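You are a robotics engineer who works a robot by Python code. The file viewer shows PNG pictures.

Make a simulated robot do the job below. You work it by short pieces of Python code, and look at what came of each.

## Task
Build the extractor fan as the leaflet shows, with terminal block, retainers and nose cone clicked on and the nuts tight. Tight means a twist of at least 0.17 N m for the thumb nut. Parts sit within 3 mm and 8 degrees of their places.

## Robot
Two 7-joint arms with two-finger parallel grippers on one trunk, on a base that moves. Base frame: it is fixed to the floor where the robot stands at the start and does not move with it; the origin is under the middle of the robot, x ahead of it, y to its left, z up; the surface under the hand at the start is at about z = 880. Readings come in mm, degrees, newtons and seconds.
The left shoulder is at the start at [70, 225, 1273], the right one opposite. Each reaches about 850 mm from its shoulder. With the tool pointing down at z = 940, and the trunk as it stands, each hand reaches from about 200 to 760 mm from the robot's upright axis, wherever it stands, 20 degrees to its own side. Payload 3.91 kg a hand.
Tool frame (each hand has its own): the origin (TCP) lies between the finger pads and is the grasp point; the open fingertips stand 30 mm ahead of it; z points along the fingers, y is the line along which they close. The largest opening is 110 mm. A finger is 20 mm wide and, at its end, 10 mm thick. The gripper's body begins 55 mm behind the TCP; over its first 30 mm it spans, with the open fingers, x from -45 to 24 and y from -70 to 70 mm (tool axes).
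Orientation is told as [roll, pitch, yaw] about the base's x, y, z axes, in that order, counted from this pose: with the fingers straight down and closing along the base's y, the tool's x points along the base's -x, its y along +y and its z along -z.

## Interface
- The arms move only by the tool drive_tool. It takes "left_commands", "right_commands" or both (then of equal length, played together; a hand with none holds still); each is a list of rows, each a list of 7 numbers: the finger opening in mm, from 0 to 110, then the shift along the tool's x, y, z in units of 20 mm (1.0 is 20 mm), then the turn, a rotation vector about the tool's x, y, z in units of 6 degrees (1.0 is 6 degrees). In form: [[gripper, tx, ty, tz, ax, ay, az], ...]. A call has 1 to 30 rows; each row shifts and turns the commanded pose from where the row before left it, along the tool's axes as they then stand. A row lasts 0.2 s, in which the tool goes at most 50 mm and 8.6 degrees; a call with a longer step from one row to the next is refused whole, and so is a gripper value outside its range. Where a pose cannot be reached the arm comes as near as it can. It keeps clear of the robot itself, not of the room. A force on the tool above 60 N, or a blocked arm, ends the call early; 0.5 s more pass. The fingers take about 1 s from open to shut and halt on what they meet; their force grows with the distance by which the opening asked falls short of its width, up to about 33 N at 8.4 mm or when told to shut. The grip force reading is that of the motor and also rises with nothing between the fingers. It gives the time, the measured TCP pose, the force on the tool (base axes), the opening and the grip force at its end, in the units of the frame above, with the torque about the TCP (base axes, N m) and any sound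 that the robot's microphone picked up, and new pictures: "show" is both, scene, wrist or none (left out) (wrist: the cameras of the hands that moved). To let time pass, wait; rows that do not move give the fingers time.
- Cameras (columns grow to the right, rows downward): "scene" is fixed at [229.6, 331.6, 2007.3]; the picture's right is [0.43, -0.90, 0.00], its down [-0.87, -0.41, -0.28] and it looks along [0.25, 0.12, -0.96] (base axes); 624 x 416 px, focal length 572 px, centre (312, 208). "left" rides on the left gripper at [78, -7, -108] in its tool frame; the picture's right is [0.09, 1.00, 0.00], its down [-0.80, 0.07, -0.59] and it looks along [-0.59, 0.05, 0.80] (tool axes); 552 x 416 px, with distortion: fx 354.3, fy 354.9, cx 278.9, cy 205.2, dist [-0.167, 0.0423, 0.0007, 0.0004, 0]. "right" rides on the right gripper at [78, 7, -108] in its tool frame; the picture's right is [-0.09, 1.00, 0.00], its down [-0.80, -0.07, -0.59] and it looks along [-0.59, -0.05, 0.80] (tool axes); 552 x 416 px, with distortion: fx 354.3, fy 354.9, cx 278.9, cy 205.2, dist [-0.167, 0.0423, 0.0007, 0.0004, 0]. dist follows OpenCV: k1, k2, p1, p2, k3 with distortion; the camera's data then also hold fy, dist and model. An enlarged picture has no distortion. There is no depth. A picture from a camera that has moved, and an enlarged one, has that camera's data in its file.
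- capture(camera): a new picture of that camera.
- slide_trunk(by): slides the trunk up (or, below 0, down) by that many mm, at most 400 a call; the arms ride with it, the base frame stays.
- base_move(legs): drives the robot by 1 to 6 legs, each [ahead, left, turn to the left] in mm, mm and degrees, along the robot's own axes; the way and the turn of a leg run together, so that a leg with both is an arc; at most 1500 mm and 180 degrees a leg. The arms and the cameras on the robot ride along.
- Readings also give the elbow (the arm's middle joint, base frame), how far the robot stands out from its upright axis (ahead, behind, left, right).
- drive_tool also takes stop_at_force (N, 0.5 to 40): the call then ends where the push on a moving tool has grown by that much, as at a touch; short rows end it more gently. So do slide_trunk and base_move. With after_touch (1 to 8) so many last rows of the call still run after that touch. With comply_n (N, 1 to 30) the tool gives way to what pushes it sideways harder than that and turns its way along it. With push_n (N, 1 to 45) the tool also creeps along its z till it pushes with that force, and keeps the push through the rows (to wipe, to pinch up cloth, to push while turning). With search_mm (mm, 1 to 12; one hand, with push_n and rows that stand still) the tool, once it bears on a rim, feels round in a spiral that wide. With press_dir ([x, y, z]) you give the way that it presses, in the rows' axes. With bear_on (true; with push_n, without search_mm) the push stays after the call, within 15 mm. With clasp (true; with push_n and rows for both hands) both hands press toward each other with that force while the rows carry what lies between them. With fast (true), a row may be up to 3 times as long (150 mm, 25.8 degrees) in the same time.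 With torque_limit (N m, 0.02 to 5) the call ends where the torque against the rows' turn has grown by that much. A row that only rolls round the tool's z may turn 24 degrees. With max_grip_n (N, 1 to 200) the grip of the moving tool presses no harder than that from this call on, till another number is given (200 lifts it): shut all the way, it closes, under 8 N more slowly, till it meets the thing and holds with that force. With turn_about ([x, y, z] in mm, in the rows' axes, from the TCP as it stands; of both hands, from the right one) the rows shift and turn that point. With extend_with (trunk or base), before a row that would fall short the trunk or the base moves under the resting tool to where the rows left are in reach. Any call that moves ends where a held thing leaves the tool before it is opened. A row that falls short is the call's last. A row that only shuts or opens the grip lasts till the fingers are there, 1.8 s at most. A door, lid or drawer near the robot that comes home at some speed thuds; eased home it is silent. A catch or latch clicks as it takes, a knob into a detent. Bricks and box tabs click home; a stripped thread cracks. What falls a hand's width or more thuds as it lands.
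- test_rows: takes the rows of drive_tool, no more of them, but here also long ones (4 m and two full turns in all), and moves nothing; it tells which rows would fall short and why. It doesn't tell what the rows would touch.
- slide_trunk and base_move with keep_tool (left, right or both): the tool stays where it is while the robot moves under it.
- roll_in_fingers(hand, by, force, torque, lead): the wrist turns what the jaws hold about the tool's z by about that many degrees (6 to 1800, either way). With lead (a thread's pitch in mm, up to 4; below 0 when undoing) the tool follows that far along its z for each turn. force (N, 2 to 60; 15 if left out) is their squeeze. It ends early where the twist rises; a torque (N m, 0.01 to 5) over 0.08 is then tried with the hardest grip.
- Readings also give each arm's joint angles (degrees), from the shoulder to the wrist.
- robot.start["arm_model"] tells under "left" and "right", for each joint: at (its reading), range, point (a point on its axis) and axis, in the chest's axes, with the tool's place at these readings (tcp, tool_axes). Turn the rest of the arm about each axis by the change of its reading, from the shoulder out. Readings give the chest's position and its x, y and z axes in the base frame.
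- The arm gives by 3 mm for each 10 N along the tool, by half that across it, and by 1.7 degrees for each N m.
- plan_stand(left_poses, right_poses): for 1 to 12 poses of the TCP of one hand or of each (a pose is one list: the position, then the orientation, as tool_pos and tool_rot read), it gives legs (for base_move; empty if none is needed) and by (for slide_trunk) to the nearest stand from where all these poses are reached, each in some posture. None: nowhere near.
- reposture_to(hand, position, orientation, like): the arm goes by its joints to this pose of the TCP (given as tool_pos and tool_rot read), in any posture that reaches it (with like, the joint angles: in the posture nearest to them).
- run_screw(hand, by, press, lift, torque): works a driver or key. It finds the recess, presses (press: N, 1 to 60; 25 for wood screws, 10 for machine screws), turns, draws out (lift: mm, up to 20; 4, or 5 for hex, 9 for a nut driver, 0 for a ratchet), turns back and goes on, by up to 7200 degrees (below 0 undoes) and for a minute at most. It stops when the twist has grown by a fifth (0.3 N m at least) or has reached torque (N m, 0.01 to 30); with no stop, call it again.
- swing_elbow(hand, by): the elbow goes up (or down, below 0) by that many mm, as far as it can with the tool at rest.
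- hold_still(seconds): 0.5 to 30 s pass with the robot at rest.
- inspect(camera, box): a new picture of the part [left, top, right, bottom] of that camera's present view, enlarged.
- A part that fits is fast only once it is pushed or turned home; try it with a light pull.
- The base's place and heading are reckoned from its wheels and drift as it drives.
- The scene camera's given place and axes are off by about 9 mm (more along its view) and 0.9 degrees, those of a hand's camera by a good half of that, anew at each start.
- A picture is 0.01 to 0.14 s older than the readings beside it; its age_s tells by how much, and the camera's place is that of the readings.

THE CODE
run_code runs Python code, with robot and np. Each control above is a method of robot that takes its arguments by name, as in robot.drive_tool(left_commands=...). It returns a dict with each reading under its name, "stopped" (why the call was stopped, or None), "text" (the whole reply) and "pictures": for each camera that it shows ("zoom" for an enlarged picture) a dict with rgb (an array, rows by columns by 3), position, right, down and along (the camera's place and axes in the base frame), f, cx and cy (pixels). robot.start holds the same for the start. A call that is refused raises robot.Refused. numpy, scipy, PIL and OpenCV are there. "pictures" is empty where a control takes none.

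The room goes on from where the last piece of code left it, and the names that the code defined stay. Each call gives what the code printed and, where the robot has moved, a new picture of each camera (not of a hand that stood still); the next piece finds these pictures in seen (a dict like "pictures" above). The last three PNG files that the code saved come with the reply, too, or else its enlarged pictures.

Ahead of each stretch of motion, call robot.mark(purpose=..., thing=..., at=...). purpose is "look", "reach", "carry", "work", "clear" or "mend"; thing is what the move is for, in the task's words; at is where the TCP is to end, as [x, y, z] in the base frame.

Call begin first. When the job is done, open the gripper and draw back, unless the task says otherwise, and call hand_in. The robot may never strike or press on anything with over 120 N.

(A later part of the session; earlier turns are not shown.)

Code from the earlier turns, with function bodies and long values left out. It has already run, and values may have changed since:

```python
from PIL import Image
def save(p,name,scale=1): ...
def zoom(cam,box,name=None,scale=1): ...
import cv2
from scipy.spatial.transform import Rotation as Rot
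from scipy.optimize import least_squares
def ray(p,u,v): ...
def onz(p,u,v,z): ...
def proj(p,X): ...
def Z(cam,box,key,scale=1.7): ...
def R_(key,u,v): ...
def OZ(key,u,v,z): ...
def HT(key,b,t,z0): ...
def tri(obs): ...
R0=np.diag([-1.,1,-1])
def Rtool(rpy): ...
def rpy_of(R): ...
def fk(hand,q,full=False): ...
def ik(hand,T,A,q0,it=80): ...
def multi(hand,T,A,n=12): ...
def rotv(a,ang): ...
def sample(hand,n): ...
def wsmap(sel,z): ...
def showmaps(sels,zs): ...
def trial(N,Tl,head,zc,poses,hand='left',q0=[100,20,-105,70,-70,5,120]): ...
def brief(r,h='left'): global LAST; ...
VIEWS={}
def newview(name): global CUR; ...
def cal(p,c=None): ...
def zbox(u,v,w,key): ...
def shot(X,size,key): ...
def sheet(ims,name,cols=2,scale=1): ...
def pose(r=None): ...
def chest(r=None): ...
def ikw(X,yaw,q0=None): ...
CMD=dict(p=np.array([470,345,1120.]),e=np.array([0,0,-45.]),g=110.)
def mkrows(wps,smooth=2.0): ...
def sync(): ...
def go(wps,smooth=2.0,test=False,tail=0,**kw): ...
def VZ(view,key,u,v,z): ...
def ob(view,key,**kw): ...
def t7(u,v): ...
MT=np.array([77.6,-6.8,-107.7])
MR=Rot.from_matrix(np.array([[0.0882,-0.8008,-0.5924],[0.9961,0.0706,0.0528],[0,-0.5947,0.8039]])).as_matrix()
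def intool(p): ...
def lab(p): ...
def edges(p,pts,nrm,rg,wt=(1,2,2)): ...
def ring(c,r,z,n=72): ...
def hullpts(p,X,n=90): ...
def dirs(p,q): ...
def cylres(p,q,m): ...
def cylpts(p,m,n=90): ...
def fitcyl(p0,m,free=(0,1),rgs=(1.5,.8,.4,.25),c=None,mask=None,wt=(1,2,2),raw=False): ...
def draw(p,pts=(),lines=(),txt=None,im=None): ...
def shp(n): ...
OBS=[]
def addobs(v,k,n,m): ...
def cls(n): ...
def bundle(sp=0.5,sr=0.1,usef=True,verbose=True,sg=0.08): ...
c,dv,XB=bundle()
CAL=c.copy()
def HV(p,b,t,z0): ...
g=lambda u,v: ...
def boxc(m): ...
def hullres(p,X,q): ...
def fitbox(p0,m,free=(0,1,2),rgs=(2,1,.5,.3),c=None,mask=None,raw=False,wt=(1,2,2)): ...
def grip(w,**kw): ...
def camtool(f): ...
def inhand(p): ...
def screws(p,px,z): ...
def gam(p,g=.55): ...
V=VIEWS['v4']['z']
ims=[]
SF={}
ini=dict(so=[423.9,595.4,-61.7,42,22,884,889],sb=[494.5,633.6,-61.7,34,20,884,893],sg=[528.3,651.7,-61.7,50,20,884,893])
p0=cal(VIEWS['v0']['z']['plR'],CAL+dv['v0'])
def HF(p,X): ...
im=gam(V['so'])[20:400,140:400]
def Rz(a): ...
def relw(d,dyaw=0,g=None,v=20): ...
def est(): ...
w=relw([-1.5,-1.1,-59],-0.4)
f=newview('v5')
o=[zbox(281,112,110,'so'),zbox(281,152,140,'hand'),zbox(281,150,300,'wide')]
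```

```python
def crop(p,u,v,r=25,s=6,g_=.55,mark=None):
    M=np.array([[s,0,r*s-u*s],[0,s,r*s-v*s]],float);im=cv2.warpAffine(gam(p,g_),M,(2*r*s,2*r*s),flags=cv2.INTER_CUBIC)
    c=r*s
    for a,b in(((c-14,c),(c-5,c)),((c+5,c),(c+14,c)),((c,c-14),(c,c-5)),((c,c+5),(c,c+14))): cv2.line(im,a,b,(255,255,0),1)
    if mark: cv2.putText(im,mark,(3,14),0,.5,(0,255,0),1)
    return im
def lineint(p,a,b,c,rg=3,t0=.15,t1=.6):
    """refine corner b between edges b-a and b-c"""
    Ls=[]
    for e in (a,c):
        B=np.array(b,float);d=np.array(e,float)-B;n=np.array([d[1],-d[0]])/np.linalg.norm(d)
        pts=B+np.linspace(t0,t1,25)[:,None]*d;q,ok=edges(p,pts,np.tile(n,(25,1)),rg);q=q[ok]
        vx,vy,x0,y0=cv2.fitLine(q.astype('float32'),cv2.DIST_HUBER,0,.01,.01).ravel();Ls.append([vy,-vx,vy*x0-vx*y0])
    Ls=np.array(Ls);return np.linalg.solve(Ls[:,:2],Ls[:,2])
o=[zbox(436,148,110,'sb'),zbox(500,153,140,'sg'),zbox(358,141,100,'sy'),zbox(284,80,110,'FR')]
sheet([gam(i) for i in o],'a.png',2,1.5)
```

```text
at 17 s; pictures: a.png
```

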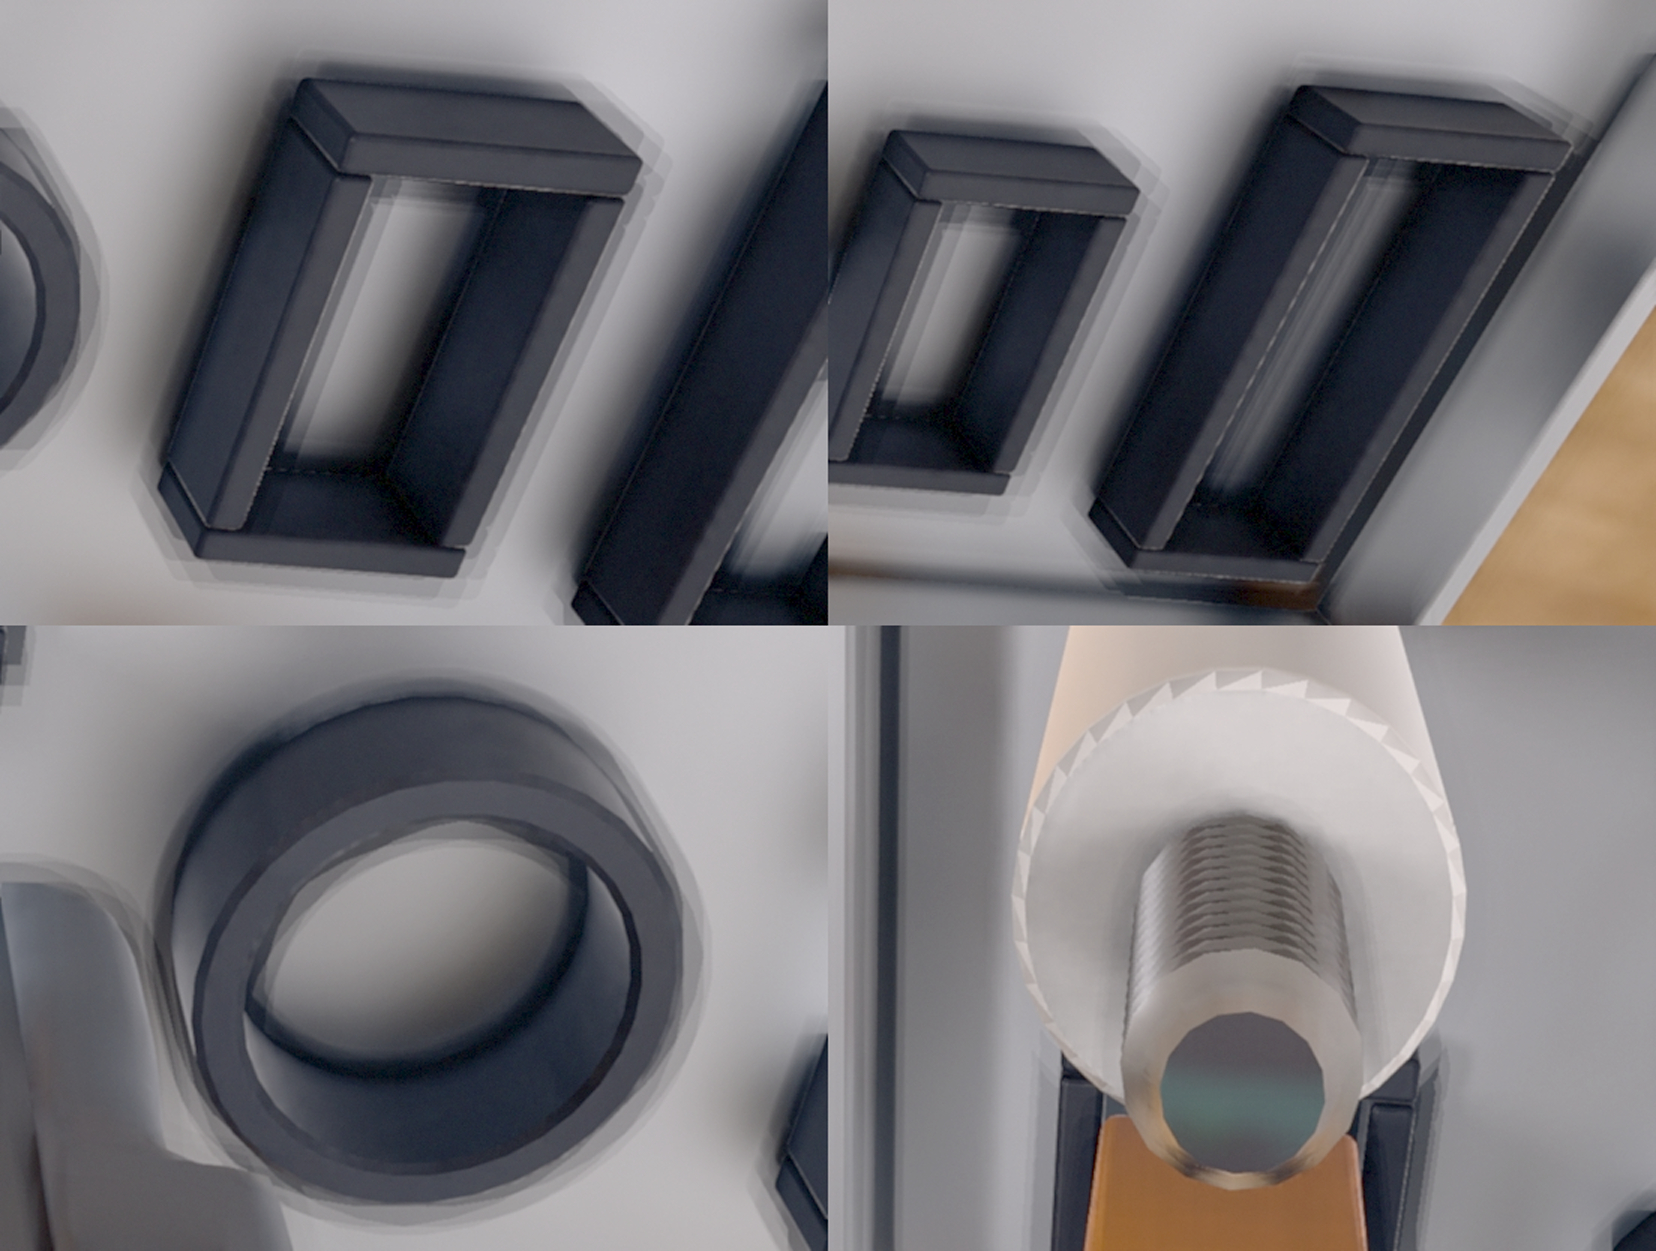

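```python
def h15(u,v): return ((u+.5)/1.5-.5)%552,((v+.5)/1.5-.5)%417
n0=len(OBS)
ob('v5','sb',sb1=h15(355,134),sb2=h15(645,158),sb3=h15(455,577),sb4=h15(195,557))
ob('v5','sg',sg1=h15(1361,125),sg2=h15(1573,144),sg3=h15(1314,581),sg4=h15(1129,567))
ob('v5','so',so5=h15(250,207),so6=h15(615,238));ob('v5','FR',st1=h15(1243,1092))
ob('v4','sb',sb1=(221,84),sb2=(401,101),sb3=(306,387),sb4=(144,374))
ob('v4','sg',sg1=(266,90),sg2=(392,100),sg3=(265,388),sg4=(153,379))
ob('v4','so',so5=(182.3,77.7),so6=(368.3,94.3),so1=(184,53),so2=(370.3,69),so4=(166,383.5));ob('v4','FR',st1=(268,233))
ob('v0','plR',so2=g(560,263),so1=g(538,104),so4=g(238,186),sb3=g(388,840),sb2=g(607,786),sg3=g(374,1070),sg2=g(688,990),st1=(385,120))
def showobs(L,name='a.png',cols=9,r=15): sheet([crop(VIEWS[v]['z'][k],u,w,r,5,mark=v+n) for v,k,n,u,w in L],name,cols)
showobs(OBS[n0:])
c,dv,XB=bundle(sp=0.8,sg=0.1)
```

```text
cal [-0.55  4.58  0.74 -0.    0.18 -0.11] sd [0.31 0.64 0.88 0.09 0.11 0.1 ] finger [-0.22  1.01  0.04] tilt [-0.4  1.4] cost 51.0
   v0 [ 0.11  0.77  0.37  0.04 -0.03 -0.05]
   v1 [-0.58 -0.22 -0.05  0.05 -0.04  0.02]
   v2 [-0.17  0.25  0.11  0.06 -0.06 -0.04]
   v3 [ 0.09 -0.35 -0.1   0.01  0.    0.01]
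   v4 [-0.75 -0.8  -0.43 -0.06  0.01  0.02]
   v5 [ 0.56  0.81  0.38 -0.12  0.1   0.02]
rms 0.093 [('v5', 'sb4', [0.3, 0.08]), ('v4', 'sb4', [-0.3, -0.06]), ('v4', 'so1', [0.28, 0.02]), ('v0', 'sb3', [-0.05, 0.28]), ('v0', 'sg2', [-0.52, 0.02])]
{'gA': [462.7, 313.1, 887.4], 'gB': [581.1, 349.2, 887.5], 'gD': [545.1, 467.5, 887.6], 'n1': [526.8, 186.3, 891.9], 'n2': [554.3, 134.0, 891.8], 'o1': [513.4, 265.8, 908.6], 'o2': [515.3, 276.6, 908.6], 'o3': [517.2, 287.4, 908.6], 're1': [539.3, 232.1, 890.8], 're2': [616.4, 340.3, 890.9], 'sb1': [476.1, 642.8, 897.6], 'sb2': [494.3, 652.5, 897.6], 'sb3': [510.7, 622.2, 897.5], 'sb4': [492.8, 612.4, 897.5], 'sg1': [506.5, 667.5, 897.0], 'sg2': [524.2, 677.4, 897.0], 'sg3': [548.8, 633.3, 897.0], 'sg4': [530.4, 623.4, 896.9], 'so1': [403.7, 608.1, 893.1], 'so2': [423.3, 618.9, 893.1], 'so4': [423.7, 570.6, 893.0], 'so5': [404.8, 605.5, 893.1], 'so6': [424.8, 616.3, 893.1], 'sp1': [487.5, 225.6, 889.9], 'sp2': [622.2, 188.1, 889.8], 'sp3': [661.2, 317.3, 890.0], 'st1': [394.1, 639.8, 992.0]}
at 17 s; pictures: a.png
```

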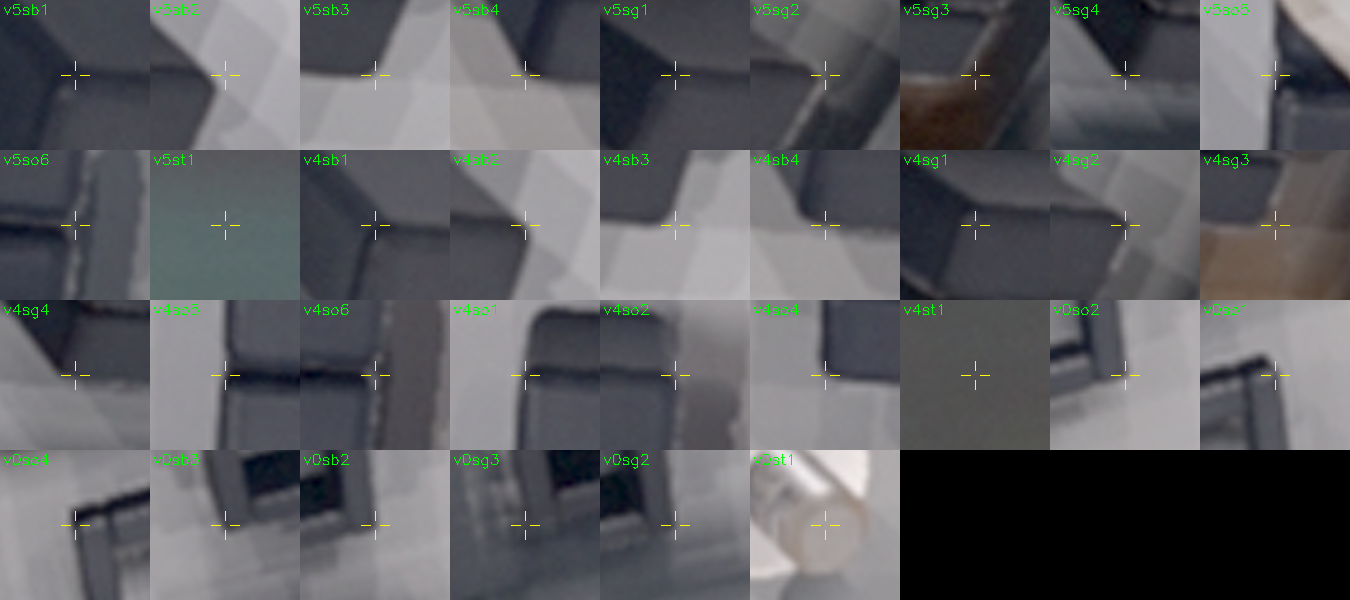

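```python
CAL=c.copy()
def cm(p): return np.c_[p['right'],p['down'],p['along']]
def truetool(v,d=None):
    "hand frame (origin, axes) in the world, from the corrected view"
    w=cal(VIEWS[v]['full'],CAL+(dv[v] if d is None else d));h=inhand(VIEWS[v]['full']);R=cm(w)@cm(h).T
    return w['position']-R@h['position'],R
def toH(v,X,d=None):
    o,R=truetool(v,d);return (np.asarray(X)-o)@R
for v in dv:
    o,R=truetool(v);print(v,o.round(2),Rot.from_matrix(R).as_euler('xyz',degrees=True).round(2),VIEWS[v]['read']['left_tool_pos'],VIEWS[v]['read']['left_tool_rot'])
cs=(XB['so2']+XB['so4'])/2
print(toH('v5',cs).round(2),toH('v5',[XB[k] for k in('so1','so2','so4','so5','so6')]).round(2))
for a,b in(('so1','so4'),('sg1','sg4'),('sg2','sg3'),('sb2','sb3')):
    d=XB[b]-XB[a];print(np.degrees(np.arctan2(d[1],d[0])))
d=XB['sg1']+XB['sg2']+XB['sg3']+XB['sg4']-4*cs;print(np.degrees(np.arctan2(d[1],d[0]))-90)
h=inhand(VIEWS['v5']['z']['hand']);m=[-.54,-.27,.7,35.6,15.8,-41,-17]
b=proj(h,boxc(m));sheet([draw(h,[],[b[:4],b[4:]],im=gam(h))],'a.png',1,1.6)
```

```text
v0 [ 390.56  490.4  1314.46] [-0.3   0.19  7.47] [389.2, 491.1, 1314.8] [-0.2, 0.2, 7.6]
v1 [ 471.06  344.87 1120.32] [ -0.08   0.14 -45.22] [470.9, 344.9, 1120.0] [-0.1, 0.1, -45.2]
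v2 [512.75 279.48 984.62] [ 1.8000e-01 -3.0000e-02 -1.0029e+02] [512.2, 279.5, 985.2] [0.2, -0.1, -100.4]
v3 [516.28 275.53 924.1 ] [-2.2000e-01  1.0000e-01 -1.0028e+02] [517.4, 275.3, 926.0] [-0.2, 0.0, -100.3]
v4 [425.39 593.92 997.09] [ -0.07  -0.18 -61.79] [425.4, 595.2, 997.4] [0.0, -0.2, -61.7]
v5 [422.93 594.85 939.98] [ -0.07  -0.23 -61.79] [422.7, 596.0, 940.8] [0.0, -0.1, -61.8]
[  0.18   0.51 -46.91] [[-20.98 -10.57 -46.81]
 [-21.17  11.78 -46.77]
 [ 21.52 -10.76 -47.04]
 [-18.1  -10.87 -46.82]
 [-18.24  11.87 -46.79]]
-62.05491164376984
-61.547749012797425
-60.87097845156161
-61.568862007306464
-61.83182102582376
at 17 s; pictures: a.png
```

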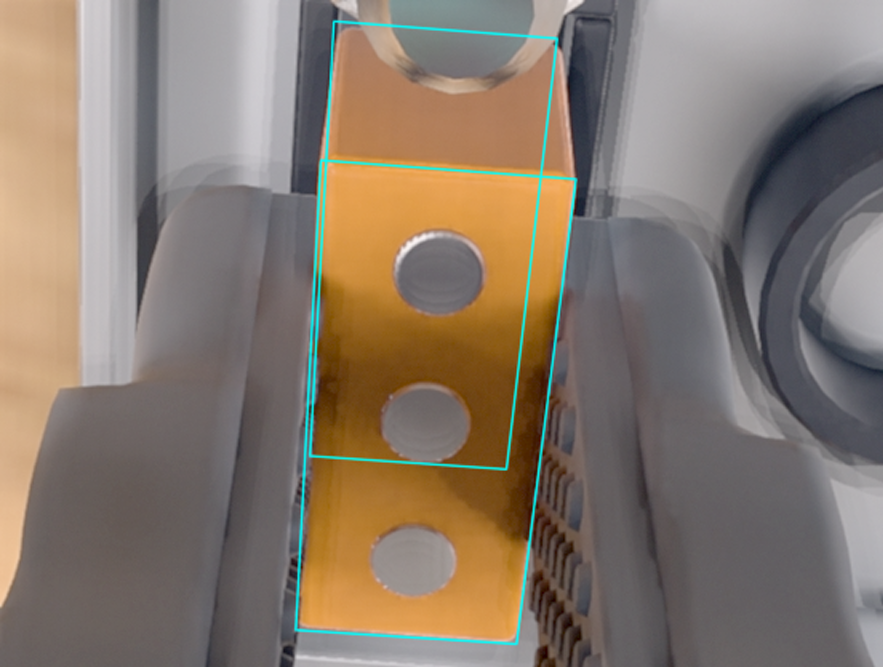

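```python
CMD['p']=np.array([422.93,594.85,939.98]);CMD['e']=np.array([0,0,-61.8])
w1=relw([.45,.55,-3],-0.5,v=3);w2=(w1[0]+[0,0,-11],None,None,3)
robot.mark(purpose='carry',thing='terminal block',at=(w1[0]+[0,0,-9]).tolist())
r=go([w1,w2],smooth=1,stop_at_force=6)
f=newview('v6');print(camtool(f))
o=[zbox(281,152,140,'hand'),zbox(445,160,130,'sb')]
sheet([gam(i) for i in o],'a.png',2,1.3)
print(screws(o[0],[proj(inhand(o[0]),[-.75+d,-.3,-16.2]) for d in(-11,0,11)],-16.2))
```

```text
t 18.9 stop: None | pos [423.5, 594.8, 927.8] rot [-0.4, 0.0, -62.3] F [0.8, -1.6, 0.8] M [0.02, 0.14, -0.01] w 15.0 g 33.7 q [83.8, 80.7, -122.3, 88.7, -51.7, -0.1, 28.4] chest [137.3, 48.6, 1391.1]
   >> left joints allow a turn about the tool's z of: [200.0, -140.0]
   >> heard: snap
   meas-cmd [-0.1  0.1  1.8]
(array([423.95255409, 594.53138442, 927.71647848]), array([-4.31887866e-01, -4.68566518e-02, -6.22661575e+01]))
(array([  0.27405692,  -0.21129619, -17.88872654]), np.float64(0.3918848978438126))
at 19 s; pictures: scene, left, a.png
```

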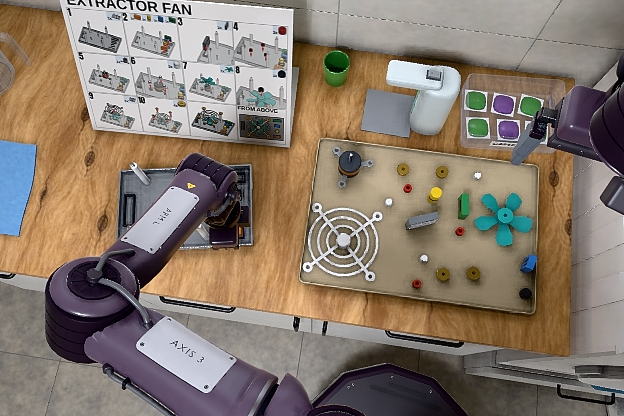

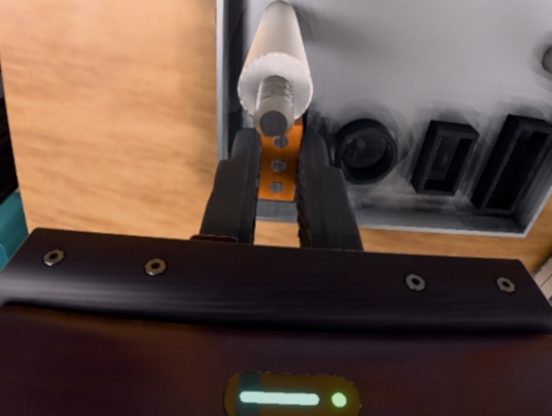

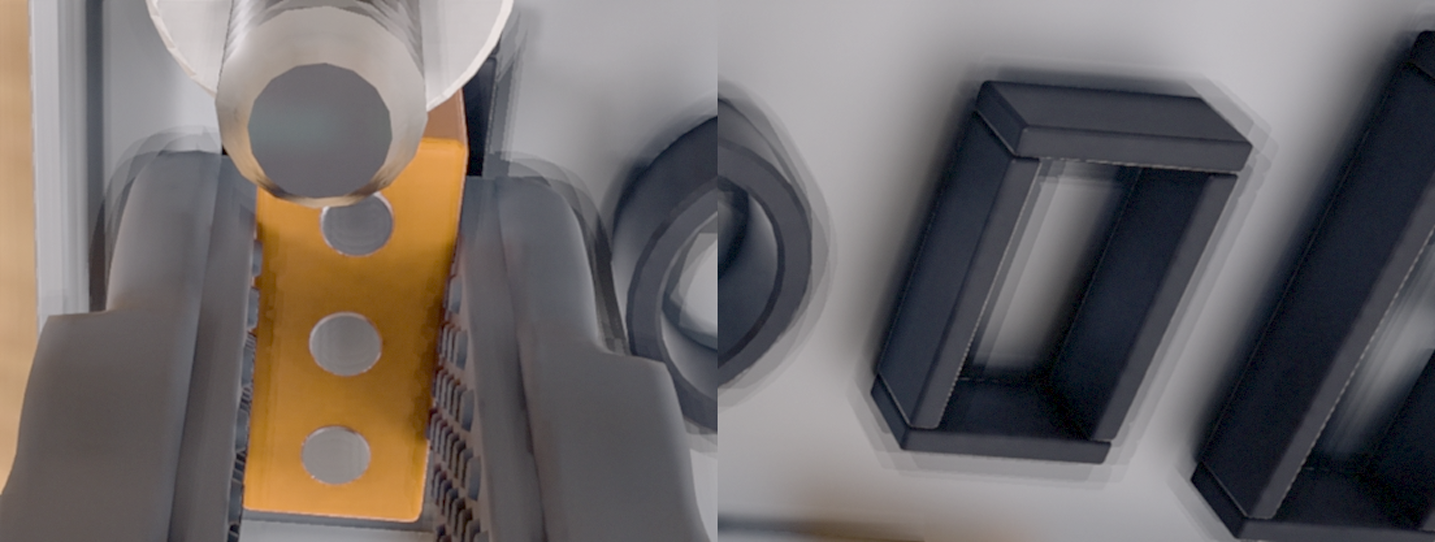

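```python
robot.mark(purpose='work',thing='terminal block',at=[423.5,594.8,930])
r=go([relw([0,0,4],v=1.5)],smooth=1,stop_at_force=4)
f=newview('v7');print(camtool(f))
o=[zbox(281,152,140,'hand'),zbox(445,160,130,'sb')]
sheet([gam(i) for i in o],'a.png',2,1.3)
```

```text
t 20.1 stop: stopped in row 4 (left hand): the force on the tool changed by as much as was asked; the commanded pose now lies on the row's line, as far along as the tool got | pos [423.2, 594.5, 927.4] rot [-0.5, 0.1, -62.3] F [-0.9, -2.8, 1.1] M [0.13, 0.01, 0.06] w 15.0 g 32.7 q [83.6, 80.6, -122.2, 88.6, -51.8, -0.2, 28.5] chest [137.3, 48.4, 1391.1]
   >> left joints allow a turn about the tool's z of: [200.0, -140.0]
   >> stopped in row 4 (left hand): the force on the tool changed by as much as was asked; the commanded pose now lies on the row's line, as far along as the tool got
(array([425.03736082, 595.05232483, 927.42826878]), array([ -0.47824787,   0.15733868, -62.23210399]))
at 20 s; pictures: scene, a.png
```

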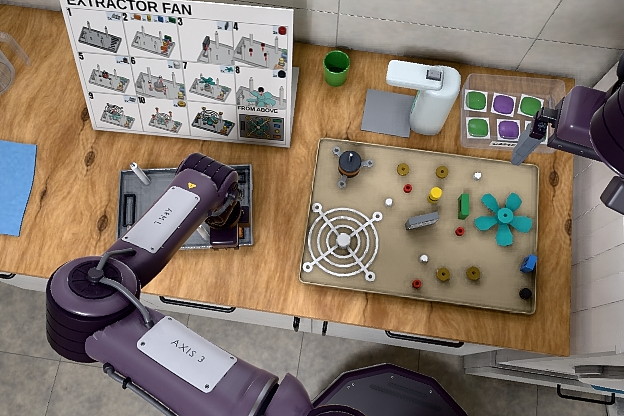

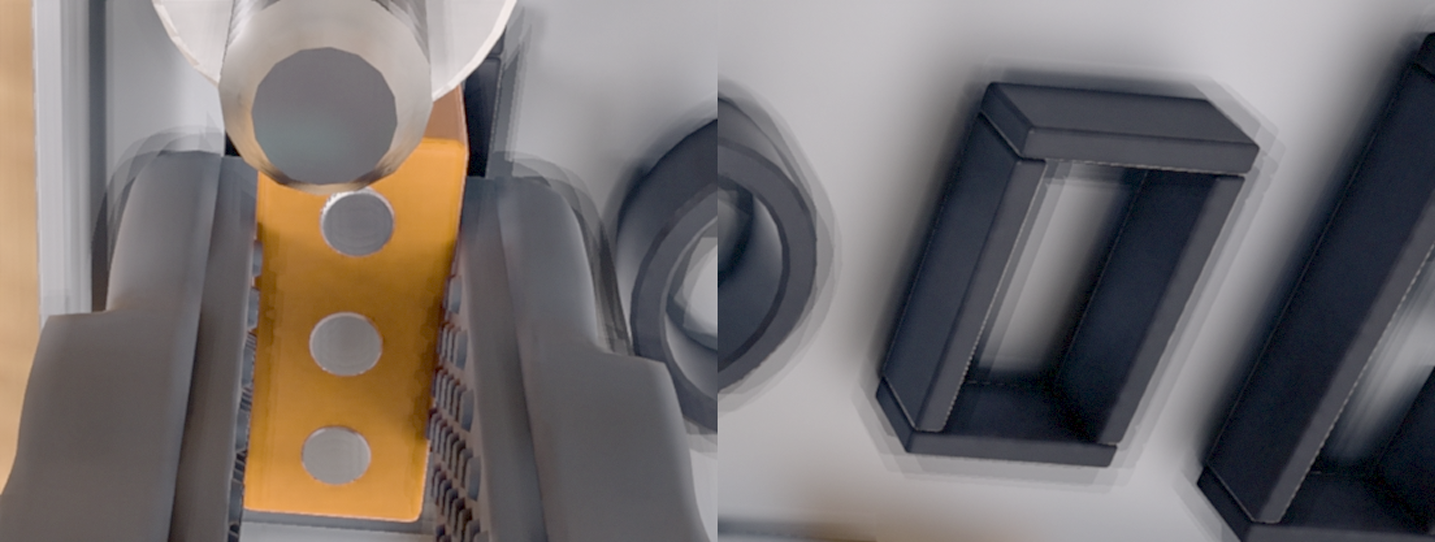

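```python
ims=[]
for v in('v1','v2'):
    p=VIEWS[v]['z']['yellow'];m,q,st=fitcyl(p,[667,264,9.5,884.3,922],free=(0,1,2,4),rgs=(6,3,1.5,.8,.4,.25),c=CAL+dv[v]);print(m.round(2),st);ims.append(draw(p,q))
YEL=m
# grey part: top corners by hand
pa=cal(VIEWS['v1']['z']['grey'],CAL+dv['v1']);pb=cal(VIEWS['v2']['z']['grey'],CAL+dv['v2'])
for a,b in [((340,162),(258,135)),((268,399),(404,353)),((204,390),(338,392)),((271,151),(187,185))]:
    print(tri([ray(pa,*a),ray(pb,*b)]))
sheet(ims,'a.png',2)
```

```text
[665.45 262.95  10.97 884.3  924.23] (np.float64(0.97), 0.054)
[665.36 262.84  11.03 884.3  924.37] (np.float64(0.72), 0.042)
(array([592.66747544, 291.2955264 , 924.89841549]), [0.37, 0.37])
(array([625.48037921, 248.55052657, 931.30324653]), [0.02, 0.02])
(array([616.19148213, 239.4400256 , 929.67488379]), [0.19, 0.19])
(array([581.30515852, 283.76414898, 926.55164397]), [0.05, 0.05])
at 20 s; pictures: a.png
```

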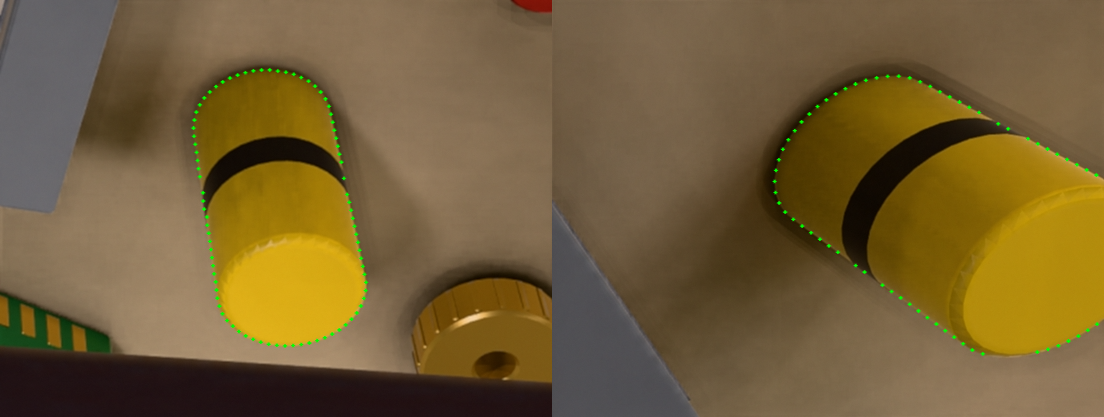

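```python
def onx(h,u,v,x):
    o,d=ray(h,u,v);return o+d*(x-o[0])/d[0]
h=inhand(VIEWS['v2']['z']['fB']);print([ (onx(h,*a,-10)-[0,18,-30]).round(1)[1:].tolist() for a in [(211,60),(340,80),(375,160),(400,262),(485,283),(535,415)]])
h=inhand(VIEWS['v0']['z']['fB2']);print([ (onx(h,*a,-10)-[0,55,-30]).round(1)[1:].tolist() for a in [(142,59),(190,68),(238,135),(280,147),(345,240),(440,335)]])
CMD['p']=np.array([423.5,594.7,927.8]);CMD['e']=np.array([0,0,-62.2])
robot.mark(purpose='clear',thing='terminal block',at=[423.5,594.7,928])
grip(21)
robot.mark(purpose='reach',thing='yellow capacitor',at=[665.4,262.9,985])
wps=[([423.5,594.7,990],None,21,25),([665.4,262.9,985],-61.8,34)]
go(wps,test=True);r=go(wps)
f=newview('v8');print(camtool(f))
```

```text
[[0.9, 0.5], [10.0, 2.0], [10.5, 13.9], [9.7, 27.3], [14.7, 29.0], [14.5, 43.2]]
[[1.8, 0.8], [10.0, 2.8], [9.5, 25.9], [15.2, 28.6], [13.6, 52.0], [16.1, 69.5]]
t 21.2 stop: None | pos [423.6, 596.1, 927.6] rot [-0.1, 0.1, -62.8] F [0.4, 0.8, 0.7] M [0.0, 0.03, -0.01] w 20.9 g 0.1 q [83.7, 81.0, -122.1, 88.9, -51.5, -0.5, 27.9] chest [137.2, 48.9, 1391.1]
   >> left joints allow a turn about the tool's z of: [200.0, -140.0]
14 rows: every row is in reach
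t 24.5 stop: None | pos [663.5, 262.3, 985.8] rot [0.0, -0.1, -62.3] F [-0.4, -0.3, -0.2] M [0.01, -0.01, 0.01] w 32.9 g 0.1 q [83.9, 23.1, -107.8, 69.5, -68.8, 1.5, 67.8] chest [138.8, 47.6, 1390.3]
   >> left joints allow a turn about the tool's z of: [260.0, -110.0]
   meas-cmd [-1.9 -0.6  0.8]
(array([663.99065572, 262.50654064, 985.68599327]), array([-9.08510350e-04, -1.39477987e-01, -6.23233091e+01]))
at 24 s; pictures: scene, left
```

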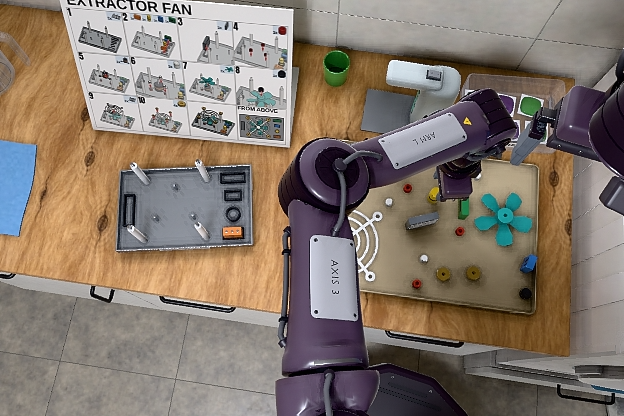

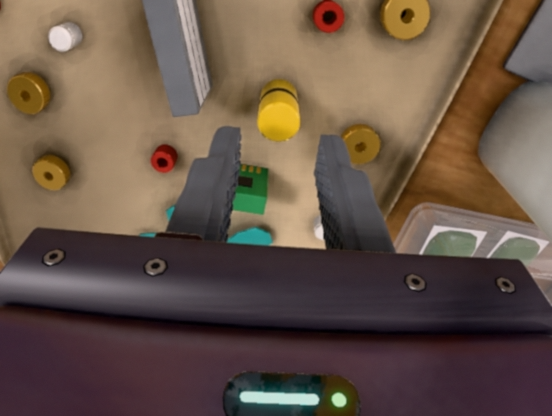

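```python
SH=dict(sp=(7.9,10.7),n=(12.5,7.3),re=(6.95,12.7),g=(9.6,2),yellow=(11,40))
XB['yellow']=np.array([665.4,262.9,904.3]);XB['n3']=np.array([694.5,341.7,891.9])
XB['n4']=onz(cal(f),361,147,892)
for v in('v1','v2'): addobs(v,'yellow','yellow',fitcyl(VIEWS[v]['z']['yellow'],[665.4,262.9,11,884.3,924.3],rgs=(3,1.5,.8,.4,.25))[0])
def meas(names,show=True,rgs=(3,1.5,.8,.4,.25),add=True):
    ims=[];out={}
    for n in names:
        r_,h_=SH[cls(n)];X=XB[n];p=shot(X,2*r_+h_*.7+14,n)
        if p is None: print(n,'out of view');continue
        m,q,st=fitcyl(p,[X[0],X[1],r_,X[2]-h_/2,X[2]+h_/2],rgs=rgs);print(n,(m[:2]-X[:2]).round(2),st);out[n]=m
        if add and st[0]>.55: addobs(CUR,n,n,m)
        ims.append(draw(p,q,txt=n))
    if show: sheet(ims,'a.png',4,.5)
    return out
meas(['yellow','sp2','sp3','n1','n2','n3','n4','re1'])
c,dv,X_=bundle(sp=0.8,sg=0.1,verbose=False);XB.update(X_);CAL=c.copy();print(CAL.round(2),dv['v8'].round(2))
print(truetool('v8')[0],toH('v8',XB['yellow']))
```

```text
yellow [-1.54 -0.36] (np.float64(0.93), 0.068)
sp2 [-1.1  -0.47] (np.float64(0.71), 0.075)
sp3 [-1.17 -0.25] (np.float64(0.64), 0.064)
n1 [-1.44 -0.62] (np.float64(0.59), 0.055)
n2 [-1.25 -0.39] (np.float64(0.52), 0.048)
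n3 [-1.19 -0.03] (np.float64(0.49), 0.07)
n4 [-2.27  1.1 ] (np.float64(0.42), 0.07)
re1 [-1.34 -0.6 ] (np.float64(0.77), 0.055)
[-0.5   4.59  0.83 -0.02  0.15 -0.08] [ 0.68 -0.02  0.25 -0.04  0.01  0.04]
[664.68876979 262.7203817  985.51972299] [ -0.64380698  -0.11748297 -80.26339444]
at 24 s; pictures: a.png
```

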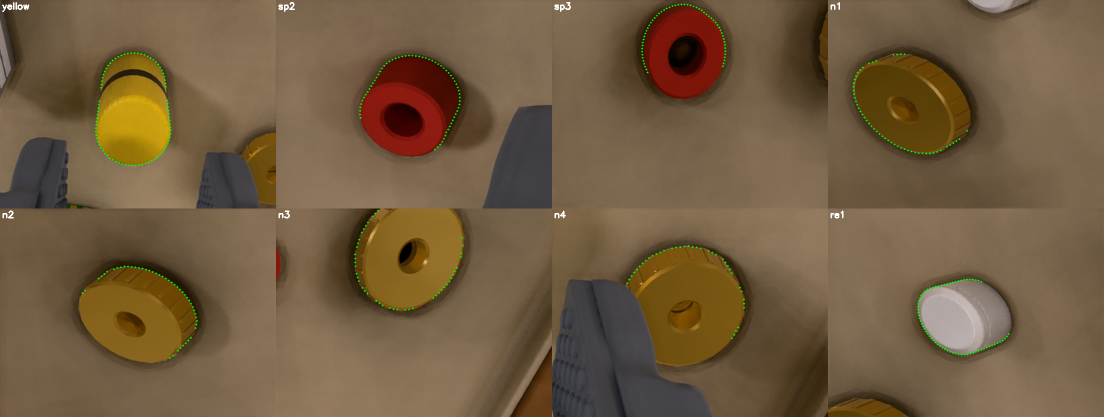

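```python
def setcmd(v):
    o,R=truetool(v);CMD['p']=o.copy()
robot.mark(purpose='reach',thing='yellow capacitor',at=[665,262.9,934])
r=go([([665.2,263.1,934],None,33,20)]);r=grip(0)
f=newview('v9');p=zbox(281,160,170,'hand')
h=inhand(p)
def fitring(p,m,free=(0,1,2),rgs=(1.2,.6,.3),arc=None,raw=True,n=72):
    "circle m=(x,y,r,z) in a level plane"
    lab(p);m=np.array(m,float);free=list(free);k=p['f']/((np.r_[m[:2],m[3]]-p['position'])@p['along'])
    for rg in rgs:
        X=ring(m,m[2],m[3],n);U=proj(p,X);tn=np.roll(U,-1,0)-np.roll(U,1,0);nr=tn[:,::-1]*[1,-1]/np.linalg.norm(tn,axis=1)[:,None]
        q,ok=edges(p,U,nr,max(2,rg*k))
        if arc is not None: ok&=arc(X-np.r_[m[:2],m[3]],U)
        q=q[ok];D=dirs(p,q)
        def E(mm):
            Y=p['position']+D*((mm[3]-p['position'][2])/D[:,2:]);return np.linalg.norm(Y[:,:2]-mm[:2],axis=1)-mm[2]
        def F(x):
            mm=m.copy();mm[free]=x;return np.r_[E(mm),(x-m[free])*.02]
        m[free]=least_squares(F,m[free],loss='cauchy',f_scale=rg/5).x
    e=E(m);inl=np.abs(e)<.12
    return m,q[inl],(round(float(inl.sum()/n),2),round(float(np.sqrt((e[inl]**2).mean())),3))
m=[0,0,11,-49.7,-9.7]
sheet([draw(h,[],[proj(h,ring(m,11,m[3])),proj(h,ring(m,11,m[4]))]),p],'a.png',2,1.3)
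```

```text
t 25.7 stop: None | pos [662.9, 262.2, 933.5] rot [0.0, -0.1, -62.3] F [-0.6, 0.2, -0.5] M [-0.02, 0.0, 0.01] w 32.9 g 0.1 q [78.3, 20.2, -109.4, 62.9, -63.9, 0.4, 64.9] chest [139.0, 47.5, 1390.3]
   >> left joints allow a turn about the tool's z of: [260.0, -120.0]
   meas-cmd [-2.3 -0.9 -0.5]
t 26.7 stop: None | pos [662.7, 262.7, 933.5] rot [-0.1, -0.1, -62.3] F [0.2, -0.6, 0.0] M [-0.03, 0.03, -0.01] w 20.3 g 32.5 q [78.3, 20.4, -109.4, 63.0, -63.9, 0.5, 64.9] chest [139.1, 47.5, 1390.3]
   >> left joints allow a turn about the tool's z of: [260.0, -120.0]
at 27 s; pictures: scene, left, a.png
```

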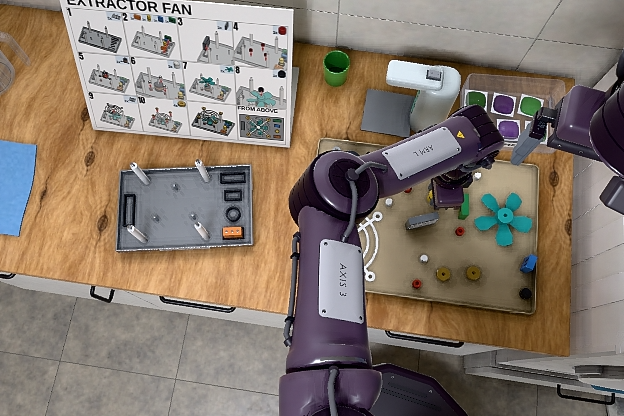

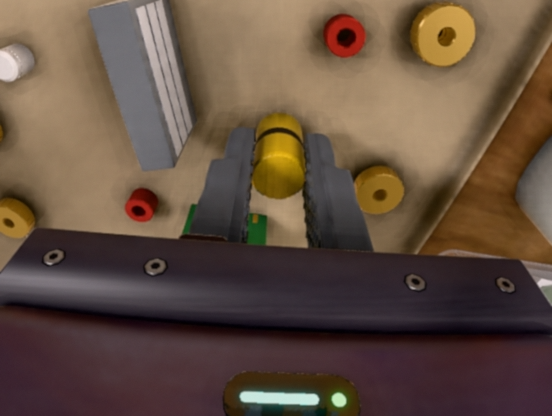

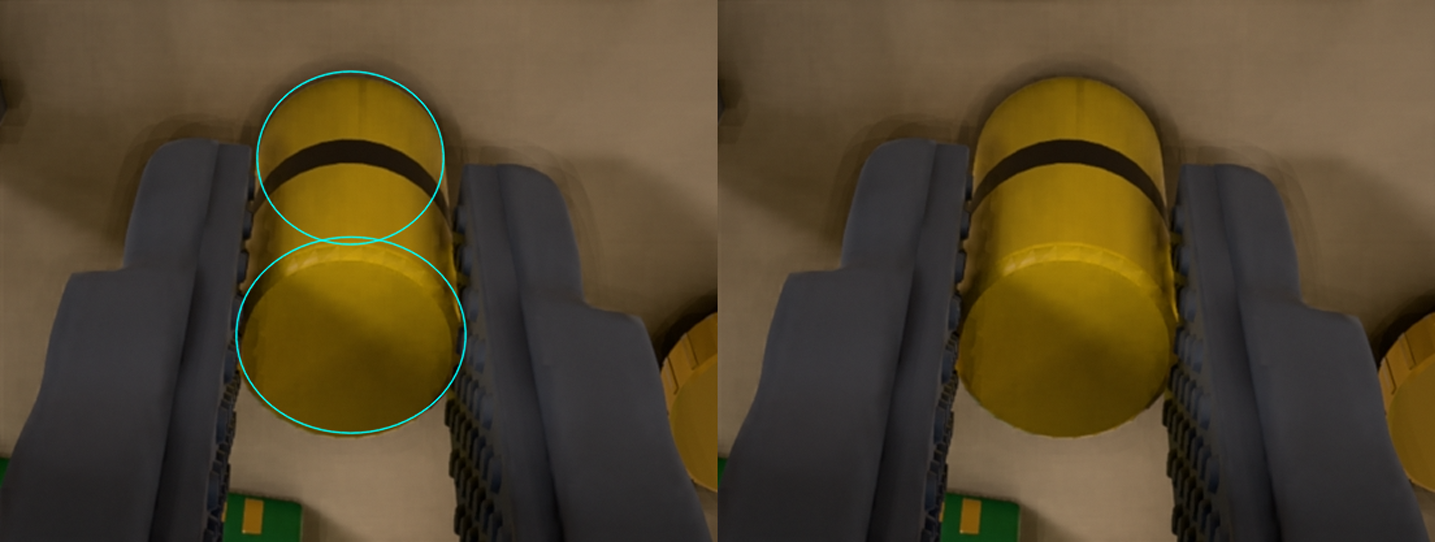

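```python
def meas(names,show=True,rgs=(3,1.5,.8,.4,.25),add=True):
    ims=[];out={}
    for n in names:
        r_,h_=SH[cls(n)];X=XB[n];p=shot(X,2*r_+h_*.7+14,n)
        if p is None: print(n,'out of view');continue
        m,q,st=fitcyl(p,[X[0],X[1],r_,X[2]-h_/2,X[2]+h_/2],rgs=rgs[:3]);m,q,st=fitcyl(p,m,free=(0,1,2) if n[0]=='g' else (0,1,2,3,4),rgs=rgs[2:]) ;print(n,(m[:2]-X[:2]).round(2),round(m[2],2),round(m[4]-m[3],2),st);out[n]=m
        if add and st[0]>.6: addobs(CUR,n,n,m)
        ims.append(draw(p,q,txt=n))
    if show: sheet(ims,'a.png',4,.5)
    return out
def upd(verbose=False):
    global dv,CAL
    c,dv,X_=bundle(sp=0.8,sg=0.1,verbose=verbose);XB.update(X_);CAL=c.copy();o,R=truetool(CUR)
    print('cal',CAL.round(2),'true',o.round(2),Rot.from_matrix(R).as_euler('xyz',degrees=True).round(2),'true-cmd',(o-CMD['p']).round(2))
meas(['sp2','sp3','n3','n4'],show=False);upd()
zb=toH('v9',[665.4,262.9,884.3])[2];print(zb)
h=inhand(VIEWS['v9']['z']['hand'])
m,q,st=fitcyl(h,[.4,0,11,zb,zb+40],raw=True,free=(0,1),rgs=(.8,.4,.25));print(m,st);HELD=m
ims=[draw(h,q)]
for v in('v4','v5'):
    p=cal(VIEWS[v]['z']['sy'],CAL+dv[v]);m,q,st=fitring(p,[458.9,613.8,14.2,897.3],rgs=(.8,.4,.3));print(m.round(2),st)
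    m2,q2,st=fitring(p,[458.9,613.8,11.7,897.3],rgs=(.8,.4,.3));print(m2.round(2),st);ims.append(draw(p,np.vstack([q,q2]),im=gam(p)))
sheet(ims,'a.png',3)
robot.mark(purpose='carry',thing='yellow capacitor',at=[458.9,613.8,955])
r=go([([665.2,263.1,988],None,0,30),([459.5,613.6,985],-61.3,0),([459.5,613.6,955],None,0,15)])
f=newview('v10');print(camtool(f))
```

```text
sp2 [-0.47  0.69] 7.86 10.59 (np.float64(0.99), 0.027)
sp3 [-0.7  -0.97] 7.96 10.78 (np.float64(1.0), 0.015)
n3 [-69.01 -16.54] 0.42 0.23 (np.float64(0.97), 0.003)
n4 [-99.55  57.45] 0.29 0.21 (np.float64(0.98), 0.004)
cal [-0.41  4.64  0.9  -0.02  0.11 -0.05] true [663.72 263.12 934.53] [ -0.08  -0.16 -62.34] true-cmd [-1.48  0.02  0.53]
-50.22835315631975
[ 9.89641366e-01 -1.29711411e-02  1.10000000e+01 -5.02283532e+01
 -1.02283532e+01] (np.float64(0.63), 0.087)
[459.48 612.97  14.54 897.3 ] (0.44, 0.057)
[459.45 613.07  11.81 897.3 ] (0.43, 0.053)
[459.28 612.75  14.18 897.3 ] (0.61, 0.039)
[459.66 612.82  11.81 897.3 ] (0.47, 0.057)
t 30.2 stop: None | pos [460.0, 614.8, 955.1] rot [0.0, 0.1, -61.8] F [0.0, 0.6, -0.1] M [0.0, 0.0, 0.0] w 20.3 g 32.9 q [86.4, 77.1, -119.7, 82.5, -56.9, 3.0, 27.4] chest [135.8, 49.6, 1390.9]
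   >> left joints allow a turn about the tool's z of: [200.0, -150.0]
   meas-cmd [0.5 1.2 0.1]
(array([461.45245126, 614.32084605, 954.31955165]), array([ -0.10391128,   0.12524498, -61.82365742]))
at 30 s; pictures: scene, left, a.png
```

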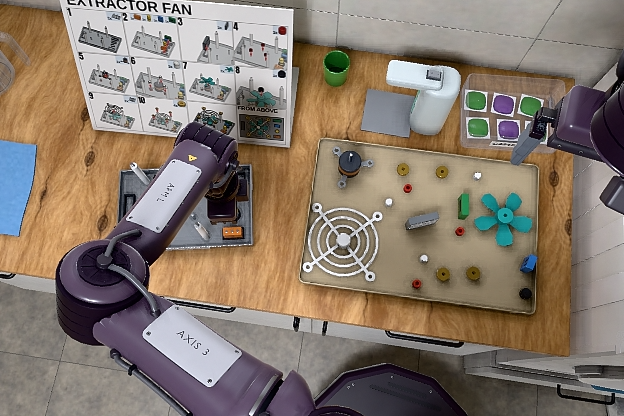

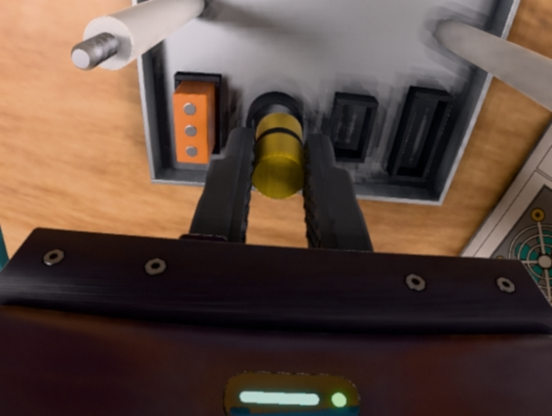

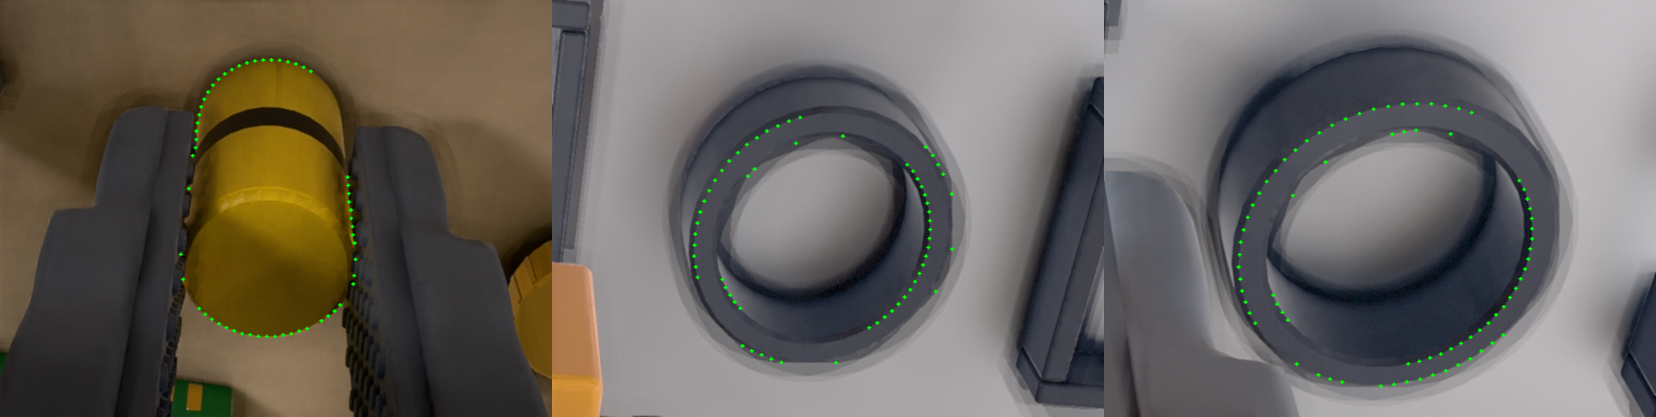

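```python
OBS=[o for o in OBS if not(o[0]=='v9' and o[2] in('n3','n4'))]
XB['n3']=np.array([694.5,341.7,891.9]);XB['n4']=np.array([722,266,891.9])
def meas(names,show=True,rgs=(3,1.5,.8,.4,.25),add=True):
    ims=[];out={}
    for n in names:
        r_,h_=SH[cls(n)];X=XB[n];p=shot(X,2*r_+h_*.7+14,n)
        if p is None: print(n,'out of view');continue
        m,q,st=fitcyl(p,[X[0],X[1],r_,X[2]-h_/2,X[2]+h_/2],rgs=rgs[:3]);m,q,st=fitcyl(p,m,free=(0,1,2) if h_<3 else (0,1,2,3),rgs=rgs[2:]) ;print(n,(m[:2]-X[:2]).round(2),round(m[2],2),round(m[4]-m[3],2),st);out[n]=m
        if add and st[0]>.6 and abs(m[2]-r_)<.4: addobs(CUR,n,n,m)
        ims.append(draw(p,q,txt=n))
    if show: sheet(ims,'a.png',4,.5)
    return out
def rect(p,X,R,s=15):
    a=np.arange(-int(R*s),int(R*s)+1)/s;gx,gy=np.meshgrid(a,a);U=proj(p,np.stack([X[0]+gx,X[1]+gy,np.full_like(gx,X[2])],-1)).astype('float32')
    G=np.log(np.asarray(p['rgb']).astype('float32').mean(2)+6);I=cv2.remap(G,U[...,0],U[...,1],cv2.INTER_LINEAR,borderMode=cv2.BORDER_REPLICATE)
    return cv2.GaussianBlur(I,(0,0),1)-cv2.GaussianBlur(I,(0,0),8)
def match(n,key,d,R=2.5,S=2.5):
    p=cal(VIEWS[CUR]['z'][key],CAL+d);X=XB[n];d0=(X-p['position'])/np.linalg.norm(X-p['position']);best=None
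    for v,k,nn,u,w in OBS:
        if nn==n and v not in(CUR,'v0'):
            pr=cal(VIEWS[v]['z'][k],CAL+dv.get(v,0));o,dd=ray(pr,u,w);sc_=dd@d0
            if best is None or sc_>best[0]: best=(sc_,pr,onz(pr,u,w,X[2]))
    T=rect(best[1],best[2],R);I=rect(p,X,R+S);C=cv2.matchTemplate(I,T,cv2.TM_CCOEFF_NORMED);j,i=np.unravel_index(C.argmax(),C.shape)
    off=(np.array([i,j])-(C.shape[0]-1)/2)/15;return proj(p,X+[*off,0]),float(C.max()),off
def register(groups,S=3,show=True,thr=.6):
    new=[]
    for key,names in groups.items():
        Xs=np.array([XB[n] for n in names]);shot(Xs.mean(0),np.linalg.norm(Xs-Xs.mean(0),axis=1).max()*2+14,key)
        for n in names:
            uv,cc,off=match(n,key,np.zeros(6),S=S);print(n,round(cc,2),off.round(1),end=' | ')
            if cc>thr: new.append((CUR,key,n,*uv))
    print();OBS.extend(new)
    if show and new: showobs(new,cols=10)
    return new
register(dict(sb=['sb1','sb2','sb3','sb4'],sg=['sg1','sg2','sg3','sg4'],so=['so1','so2','so5','so6']))
o=[zbox(278,125,110,'sy'),zbox(281,160,170,'hand'),zbox(88,54,70,'FR'),shot([423.5,594.75,911.3],45,'oo')];sheet([gam(i) for i in o],'b.png',2,1.3)
```

```text
sb1 0.41 [1.9 0.9] | sb2 0.72 [0.7 0.4] | sb3 0.92 [1.1 0.3] | sb4 0.23 [-2.9 -1.4] | sg1 0.55 [1.1 0.3] | sg2 0.78 [0.9 0.2] | sg3 0.56 [0.7 0.3] | sg4 0.76 [1.3 0.3] | so1 0.56 [0.5 0.2] | so2 0.52 [-0.7 -0.1] | so5 0.54 [0.6 0.4] | so6 0.55 [0.7 0.4] |
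at 30 s; pictures: a.png, b.png
```

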